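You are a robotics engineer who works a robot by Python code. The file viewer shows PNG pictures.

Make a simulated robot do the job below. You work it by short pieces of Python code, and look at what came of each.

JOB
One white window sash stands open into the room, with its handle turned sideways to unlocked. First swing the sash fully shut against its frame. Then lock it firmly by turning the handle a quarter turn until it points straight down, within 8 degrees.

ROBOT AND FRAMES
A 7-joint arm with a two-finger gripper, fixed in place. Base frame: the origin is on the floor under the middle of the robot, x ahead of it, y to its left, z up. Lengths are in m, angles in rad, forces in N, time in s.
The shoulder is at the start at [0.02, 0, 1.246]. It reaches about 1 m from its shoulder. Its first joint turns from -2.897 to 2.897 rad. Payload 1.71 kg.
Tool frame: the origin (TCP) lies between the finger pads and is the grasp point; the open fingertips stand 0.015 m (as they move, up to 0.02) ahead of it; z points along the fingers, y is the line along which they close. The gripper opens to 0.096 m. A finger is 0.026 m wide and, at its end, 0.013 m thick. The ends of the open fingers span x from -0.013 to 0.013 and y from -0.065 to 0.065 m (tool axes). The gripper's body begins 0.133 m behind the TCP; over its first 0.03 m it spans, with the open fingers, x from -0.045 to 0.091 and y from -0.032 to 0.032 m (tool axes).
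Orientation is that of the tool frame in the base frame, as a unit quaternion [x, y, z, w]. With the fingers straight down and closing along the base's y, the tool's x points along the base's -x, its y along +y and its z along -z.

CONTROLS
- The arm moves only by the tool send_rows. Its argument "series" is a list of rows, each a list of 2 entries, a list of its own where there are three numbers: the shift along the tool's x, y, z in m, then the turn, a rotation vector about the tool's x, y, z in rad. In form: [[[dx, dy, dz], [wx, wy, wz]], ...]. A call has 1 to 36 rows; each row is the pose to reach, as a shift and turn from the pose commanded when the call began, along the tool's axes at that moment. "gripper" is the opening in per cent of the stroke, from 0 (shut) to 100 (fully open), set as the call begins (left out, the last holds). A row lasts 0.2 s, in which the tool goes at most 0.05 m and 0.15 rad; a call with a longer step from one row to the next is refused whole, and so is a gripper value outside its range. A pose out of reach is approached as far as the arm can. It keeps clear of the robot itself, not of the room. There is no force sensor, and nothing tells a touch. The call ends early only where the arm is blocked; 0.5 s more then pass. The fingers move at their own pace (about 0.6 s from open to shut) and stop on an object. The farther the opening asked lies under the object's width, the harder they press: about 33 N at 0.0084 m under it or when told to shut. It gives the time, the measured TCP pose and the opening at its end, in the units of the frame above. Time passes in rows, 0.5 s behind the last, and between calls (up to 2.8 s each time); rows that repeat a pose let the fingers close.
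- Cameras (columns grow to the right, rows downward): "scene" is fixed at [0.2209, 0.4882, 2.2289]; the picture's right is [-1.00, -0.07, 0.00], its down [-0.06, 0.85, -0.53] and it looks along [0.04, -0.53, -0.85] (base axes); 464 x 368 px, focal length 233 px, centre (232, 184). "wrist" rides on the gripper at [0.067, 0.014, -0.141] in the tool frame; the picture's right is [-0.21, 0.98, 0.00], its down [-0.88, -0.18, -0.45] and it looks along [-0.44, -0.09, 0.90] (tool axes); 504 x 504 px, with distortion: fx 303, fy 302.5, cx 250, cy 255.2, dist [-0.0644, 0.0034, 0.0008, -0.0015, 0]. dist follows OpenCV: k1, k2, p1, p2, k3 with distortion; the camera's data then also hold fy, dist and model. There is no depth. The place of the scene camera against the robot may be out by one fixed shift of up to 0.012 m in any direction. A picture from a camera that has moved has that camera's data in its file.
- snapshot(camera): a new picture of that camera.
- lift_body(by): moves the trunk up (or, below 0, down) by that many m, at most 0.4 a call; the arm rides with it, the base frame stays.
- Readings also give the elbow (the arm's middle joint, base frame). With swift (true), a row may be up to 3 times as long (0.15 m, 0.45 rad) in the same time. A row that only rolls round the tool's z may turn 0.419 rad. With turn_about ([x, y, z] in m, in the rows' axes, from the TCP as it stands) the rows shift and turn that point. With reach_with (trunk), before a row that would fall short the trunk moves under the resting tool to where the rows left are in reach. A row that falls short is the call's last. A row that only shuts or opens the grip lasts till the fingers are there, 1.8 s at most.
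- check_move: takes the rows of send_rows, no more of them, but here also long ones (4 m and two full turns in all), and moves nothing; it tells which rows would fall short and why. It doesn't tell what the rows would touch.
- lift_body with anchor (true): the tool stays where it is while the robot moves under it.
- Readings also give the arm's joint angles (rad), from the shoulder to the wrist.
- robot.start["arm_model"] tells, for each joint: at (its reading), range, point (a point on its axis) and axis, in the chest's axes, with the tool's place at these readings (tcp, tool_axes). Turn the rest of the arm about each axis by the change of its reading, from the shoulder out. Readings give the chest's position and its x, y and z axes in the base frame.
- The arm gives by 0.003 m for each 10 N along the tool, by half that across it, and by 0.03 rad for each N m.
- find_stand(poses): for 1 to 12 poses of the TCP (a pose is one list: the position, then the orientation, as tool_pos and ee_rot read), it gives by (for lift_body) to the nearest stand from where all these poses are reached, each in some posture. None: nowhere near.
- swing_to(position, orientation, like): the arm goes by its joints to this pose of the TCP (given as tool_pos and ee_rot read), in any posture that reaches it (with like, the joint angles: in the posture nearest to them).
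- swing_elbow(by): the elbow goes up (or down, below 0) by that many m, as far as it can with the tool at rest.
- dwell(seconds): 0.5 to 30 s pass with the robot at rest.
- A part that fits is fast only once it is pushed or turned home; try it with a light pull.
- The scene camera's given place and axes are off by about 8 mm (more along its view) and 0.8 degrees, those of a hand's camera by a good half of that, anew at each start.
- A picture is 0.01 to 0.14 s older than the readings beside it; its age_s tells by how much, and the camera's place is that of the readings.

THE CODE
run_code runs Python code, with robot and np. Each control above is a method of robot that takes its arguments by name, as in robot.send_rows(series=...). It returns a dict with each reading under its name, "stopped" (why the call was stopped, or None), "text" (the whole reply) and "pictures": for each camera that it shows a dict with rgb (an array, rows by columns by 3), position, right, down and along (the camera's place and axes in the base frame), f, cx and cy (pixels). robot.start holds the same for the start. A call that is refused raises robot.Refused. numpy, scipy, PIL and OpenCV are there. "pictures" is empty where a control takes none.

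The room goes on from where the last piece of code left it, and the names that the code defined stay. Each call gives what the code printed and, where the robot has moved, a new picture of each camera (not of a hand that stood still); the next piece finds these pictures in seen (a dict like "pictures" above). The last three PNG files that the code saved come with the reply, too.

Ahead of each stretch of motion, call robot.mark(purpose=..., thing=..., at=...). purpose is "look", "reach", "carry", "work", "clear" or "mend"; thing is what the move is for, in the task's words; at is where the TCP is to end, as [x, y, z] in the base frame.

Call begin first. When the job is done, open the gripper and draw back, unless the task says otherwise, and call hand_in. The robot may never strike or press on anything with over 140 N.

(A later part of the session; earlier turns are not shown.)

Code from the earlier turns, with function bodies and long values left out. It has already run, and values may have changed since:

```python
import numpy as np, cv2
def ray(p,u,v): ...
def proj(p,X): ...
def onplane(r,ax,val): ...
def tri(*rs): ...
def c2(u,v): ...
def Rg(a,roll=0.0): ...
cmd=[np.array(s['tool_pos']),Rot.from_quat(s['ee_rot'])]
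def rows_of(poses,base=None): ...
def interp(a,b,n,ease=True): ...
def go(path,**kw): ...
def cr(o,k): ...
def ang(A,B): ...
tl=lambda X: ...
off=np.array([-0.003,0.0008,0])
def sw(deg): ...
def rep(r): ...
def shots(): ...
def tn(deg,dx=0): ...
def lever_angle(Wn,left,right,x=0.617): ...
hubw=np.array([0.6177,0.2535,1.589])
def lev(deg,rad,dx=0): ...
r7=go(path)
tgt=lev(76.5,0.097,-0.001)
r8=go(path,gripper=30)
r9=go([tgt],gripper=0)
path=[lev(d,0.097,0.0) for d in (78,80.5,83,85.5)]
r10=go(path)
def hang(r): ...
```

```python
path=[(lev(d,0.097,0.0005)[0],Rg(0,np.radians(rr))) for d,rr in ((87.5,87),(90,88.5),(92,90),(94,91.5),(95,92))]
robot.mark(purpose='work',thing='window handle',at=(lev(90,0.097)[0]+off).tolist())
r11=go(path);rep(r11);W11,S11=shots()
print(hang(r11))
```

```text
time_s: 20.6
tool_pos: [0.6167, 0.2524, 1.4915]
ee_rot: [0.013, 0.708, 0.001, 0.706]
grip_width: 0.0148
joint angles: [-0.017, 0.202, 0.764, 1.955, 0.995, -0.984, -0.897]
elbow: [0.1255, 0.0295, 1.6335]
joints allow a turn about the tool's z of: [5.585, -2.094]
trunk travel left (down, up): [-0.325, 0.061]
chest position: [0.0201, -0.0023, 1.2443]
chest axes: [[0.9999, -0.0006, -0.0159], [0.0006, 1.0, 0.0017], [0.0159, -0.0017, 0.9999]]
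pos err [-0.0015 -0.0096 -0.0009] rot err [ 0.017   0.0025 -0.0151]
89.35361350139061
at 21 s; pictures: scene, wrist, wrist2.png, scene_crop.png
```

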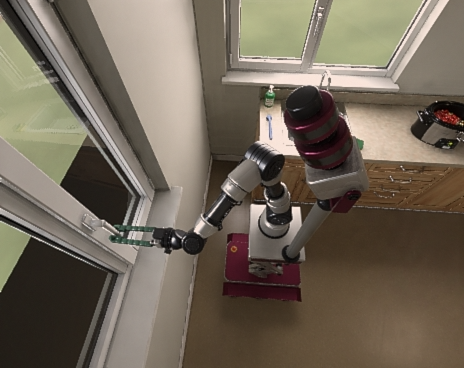

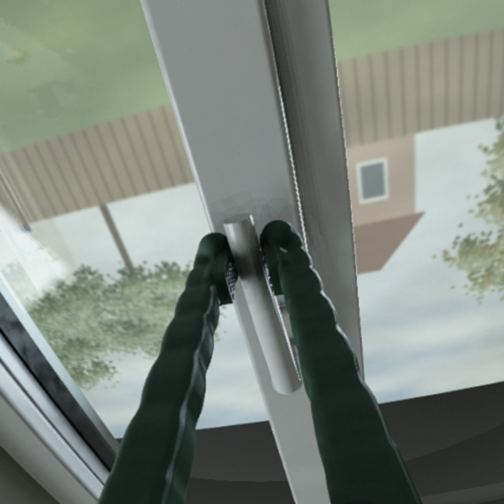

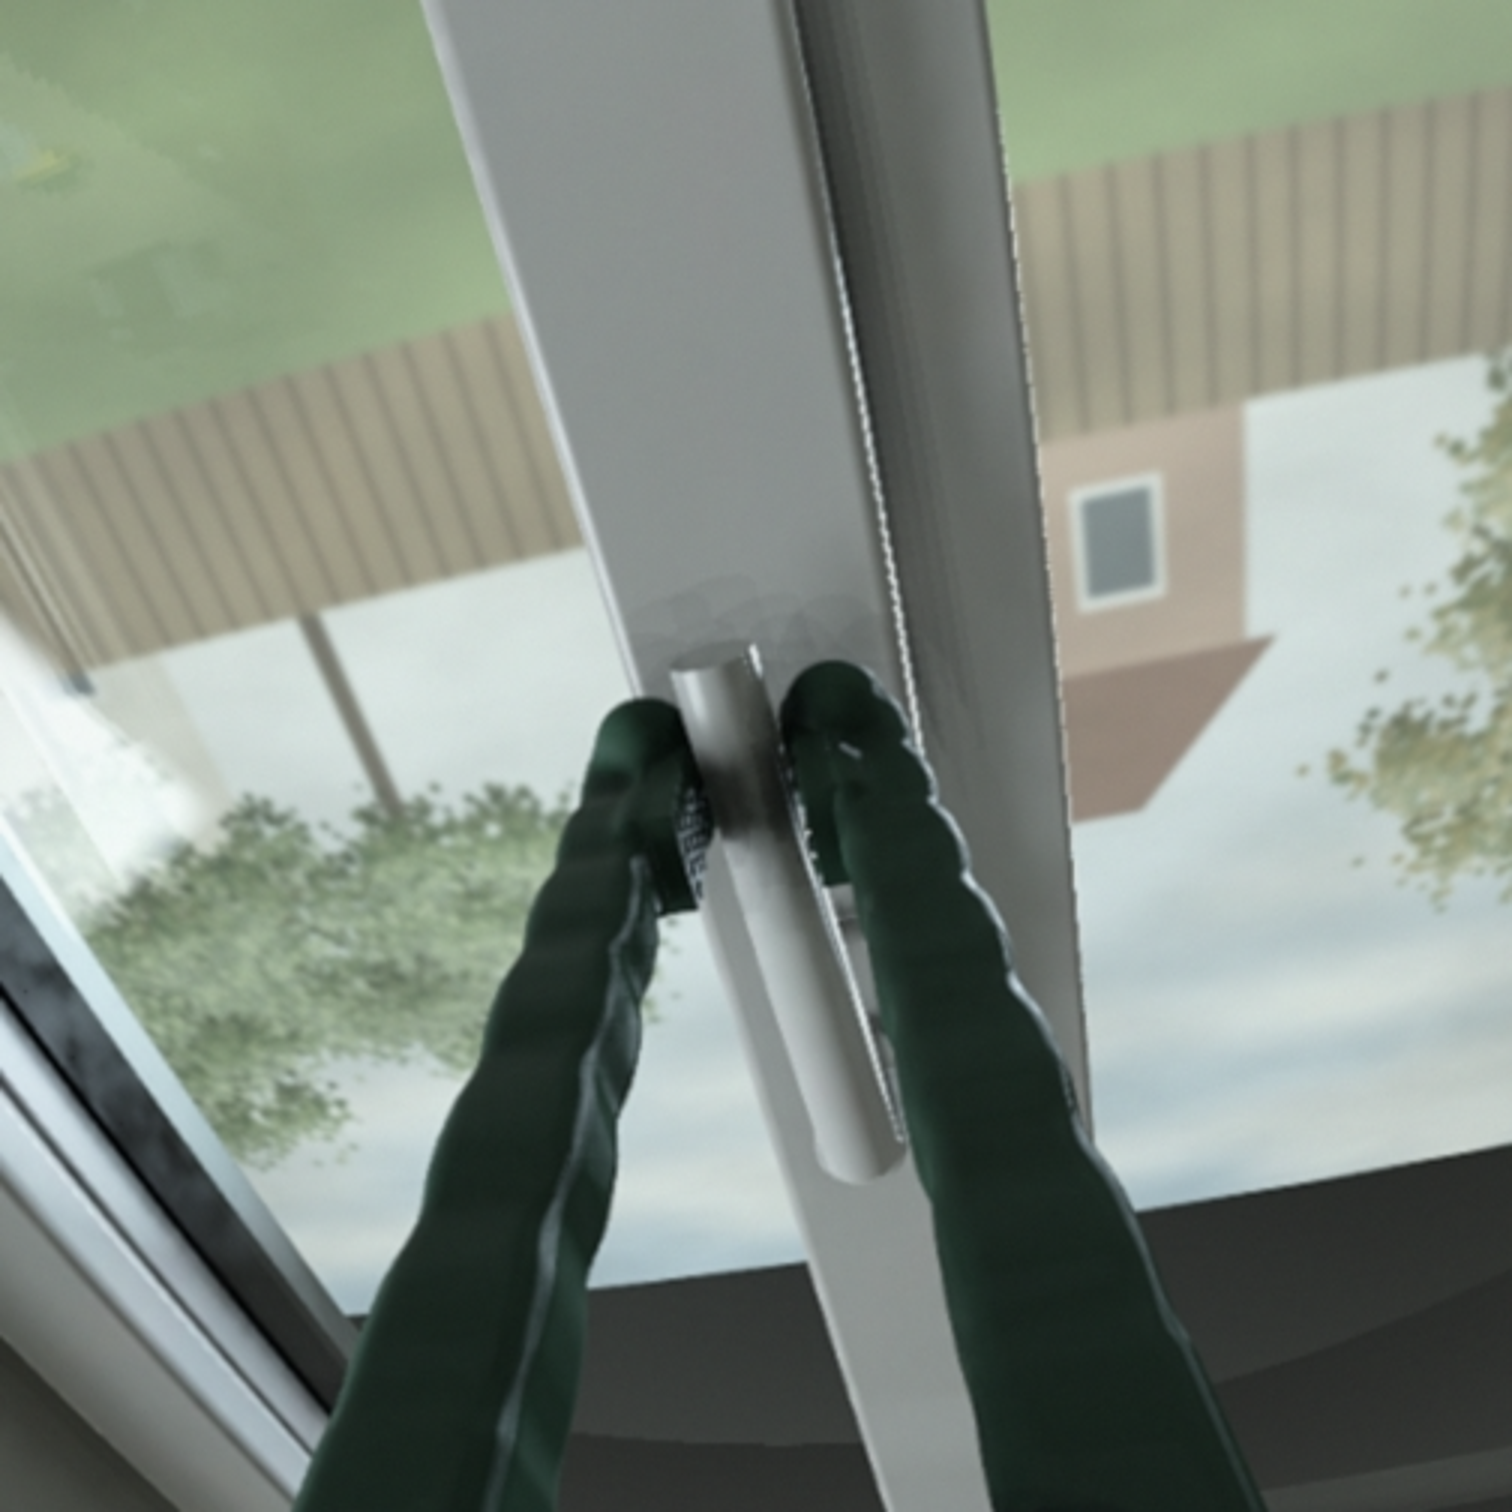

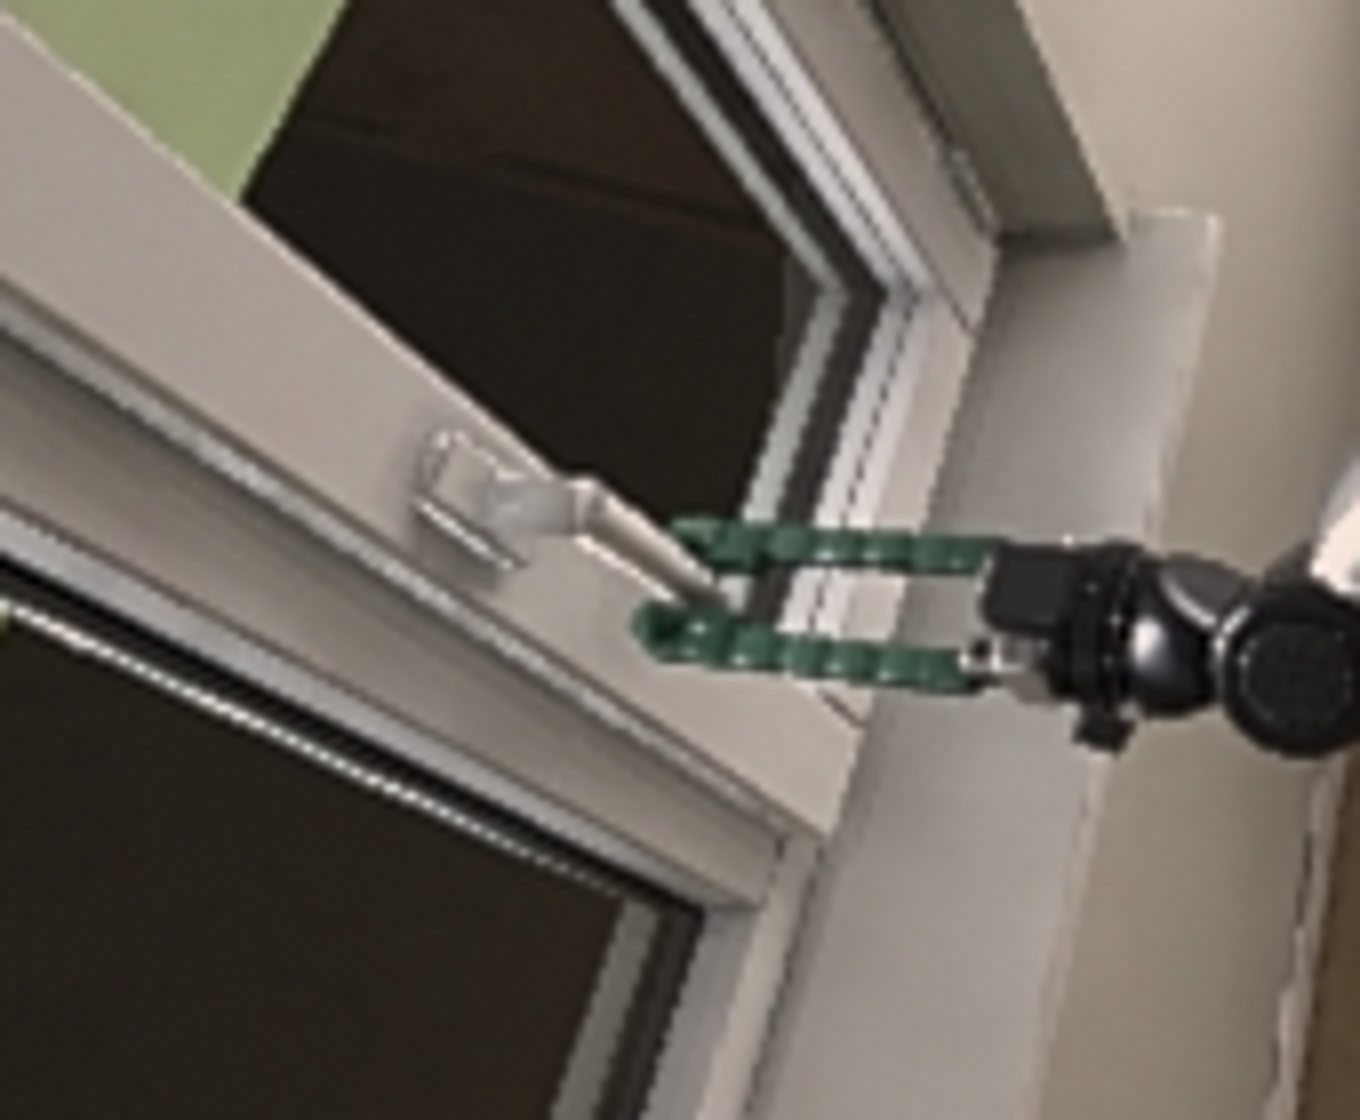

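```python
for o in lever_angle(W11,[(671,675),(815,1130)],[(757,648),(902,1138)]):print(o)
for o in lever_angle(W11,[(421,3),(888,1508)],[(790,3),(918,735)],0.66):print(o)
```

```text
(np.float64(1.454426242871019), array([0.617 , 0.2441, 1.4736]), array([0.617 , 0.2468, 1.5808]))
(np.float64(2.962817064256044), array([0.617 , 0.2587, 1.4722]), array([0.617 , 0.2647, 1.5874]))
(np.float64(0.006083114658138564), array([0.66  , 0.2264, 1.3641]), array([0.66  , 0.2264, 1.852 ]))
(np.float64(-0.12834353944517016), array([0.66  , 0.2853, 1.3789]), array([0.66  , 0.285 , 1.5137]))
at 21 s; pictures: none, as the robot has not moved
```

```python
a=lev(89.5,0.097,-0.001)
end=(a[0]+np.array([-0.13,-0.01,0.0]),a[1])
path=[a,(a[0]+np.array([-0.001,0,0]),a[1]),(a[0]+np.array([-0.003,0,0]),a[1])]
path+=interp(path[-1],end,6)
print(robot.check_move(series=rows_of(path))['text'])
robot.mark(purpose='clear',thing='window handle',at=(end[0]+off).tolist())
r12=go(path,gripper=100);rep(r12);W12,S12=shots()
```

```text
every row is in reach
time_s: 22.9
tool_pos: [0.4883, 0.2428, 1.4916]
ee_rot: [-0.003, 0.707, -0.005, 0.707]
grip_width: 0.0954
joint angles: [-0.059, -0.126, 0.791, 2.241, 1.166, -0.953, -0.831]
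elbow: [-0.0048, 0.026, 1.649]
joints allow a turn about the tool's z of: [3.84, -1.571]
trunk travel left (down, up): [-0.325, 0.061]
chest position: [0.0215, 0.0007, 1.2455]
chest axes: [[0.9999, 0.0005, -0.0168], [-0.0005, 1.0, -0.0001], [0.0168, 0.0001, 0.9999]]
pos err [ 0.0016  0.0001 -0.0004] rot err [ 0.0028  0.     -0.0026]
at 23 s; pictures: scene, wrist, wrist2.png, scene_crop.png
```

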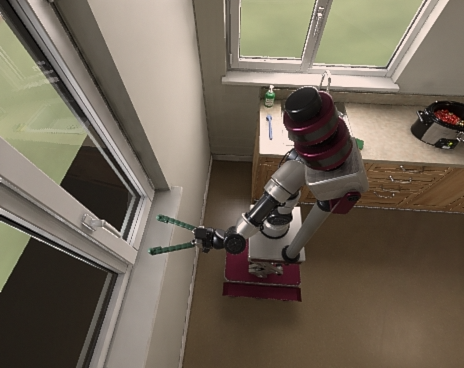

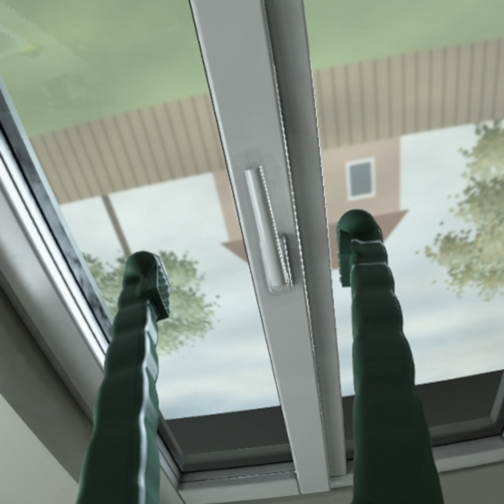

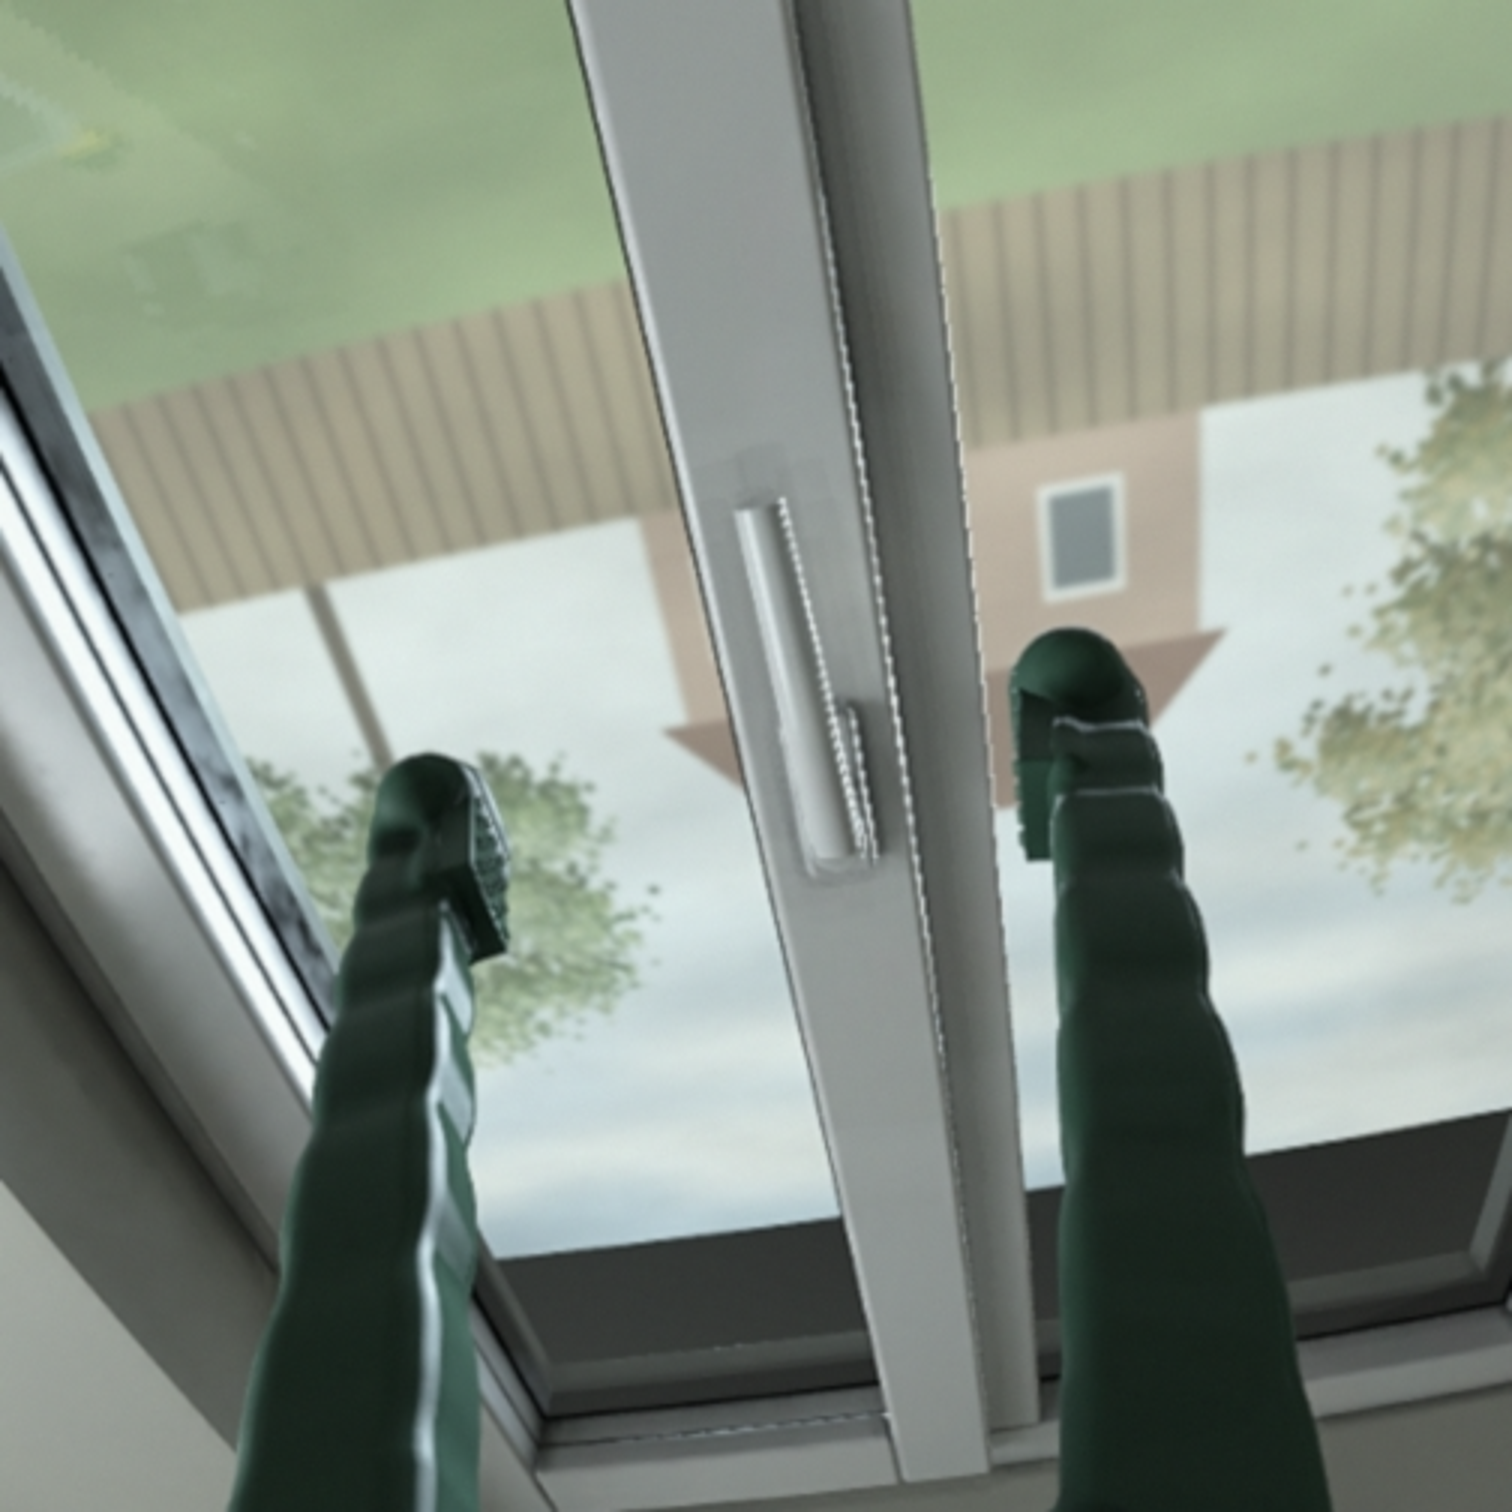

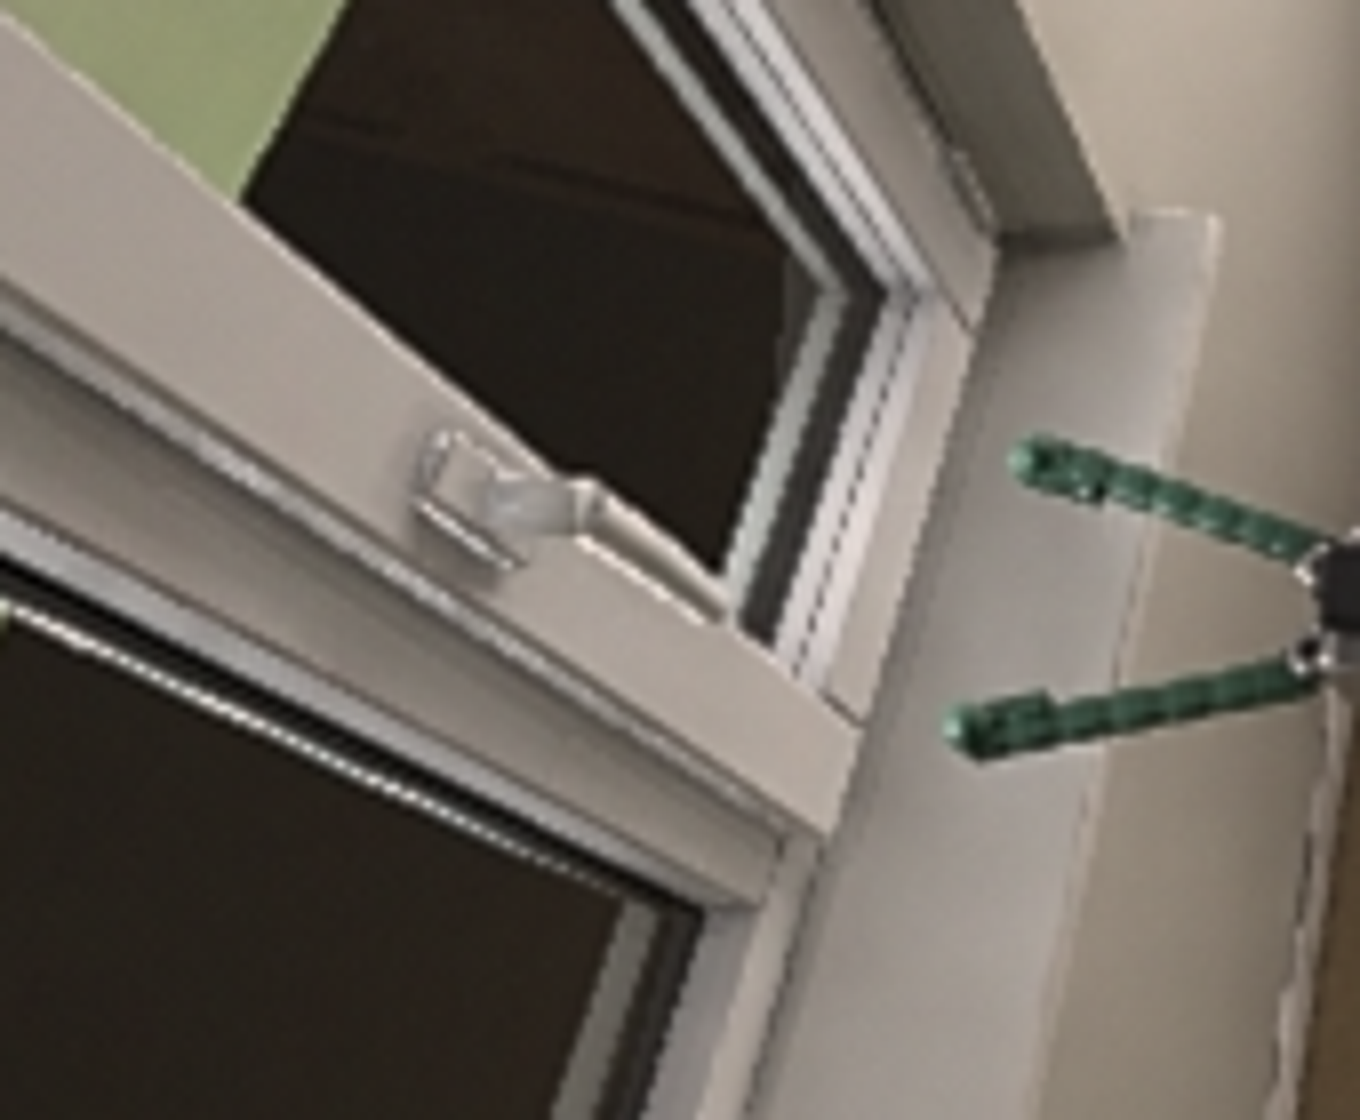

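```python
for o in lever_angle(W12,[(736,512),(808,835)],[(782,500),(858,835)]):print(o)
for o in lever_angle(W12,[(572,3),(903,1478)],[(792,3),(990,1468)],0.66):print(o)
```

```text
(np.float64(1.1659697279277232), array([0.617 , 0.2424, 1.4733]), array([0.617 , 0.2447, 1.5852]))
(np.float64(2.655910261599727), array([0.617 , 0.2562, 1.4725]), array([0.617 , 0.2616, 1.5886]))
(np.float64(-0.029251882758761533), array([0.66  , 0.2239, 1.3317]), array([0.66  , 0.2235, 2.1239]))
(np.float64(-0.14775902505687116), array([0.66  , 0.2843, 1.344 ]), array([0.66  , 0.2823, 2.1243]))
at 23 s; pictures: none, as the robot has not moved
```

Request:
hand_in()

```text
Handed in.
```

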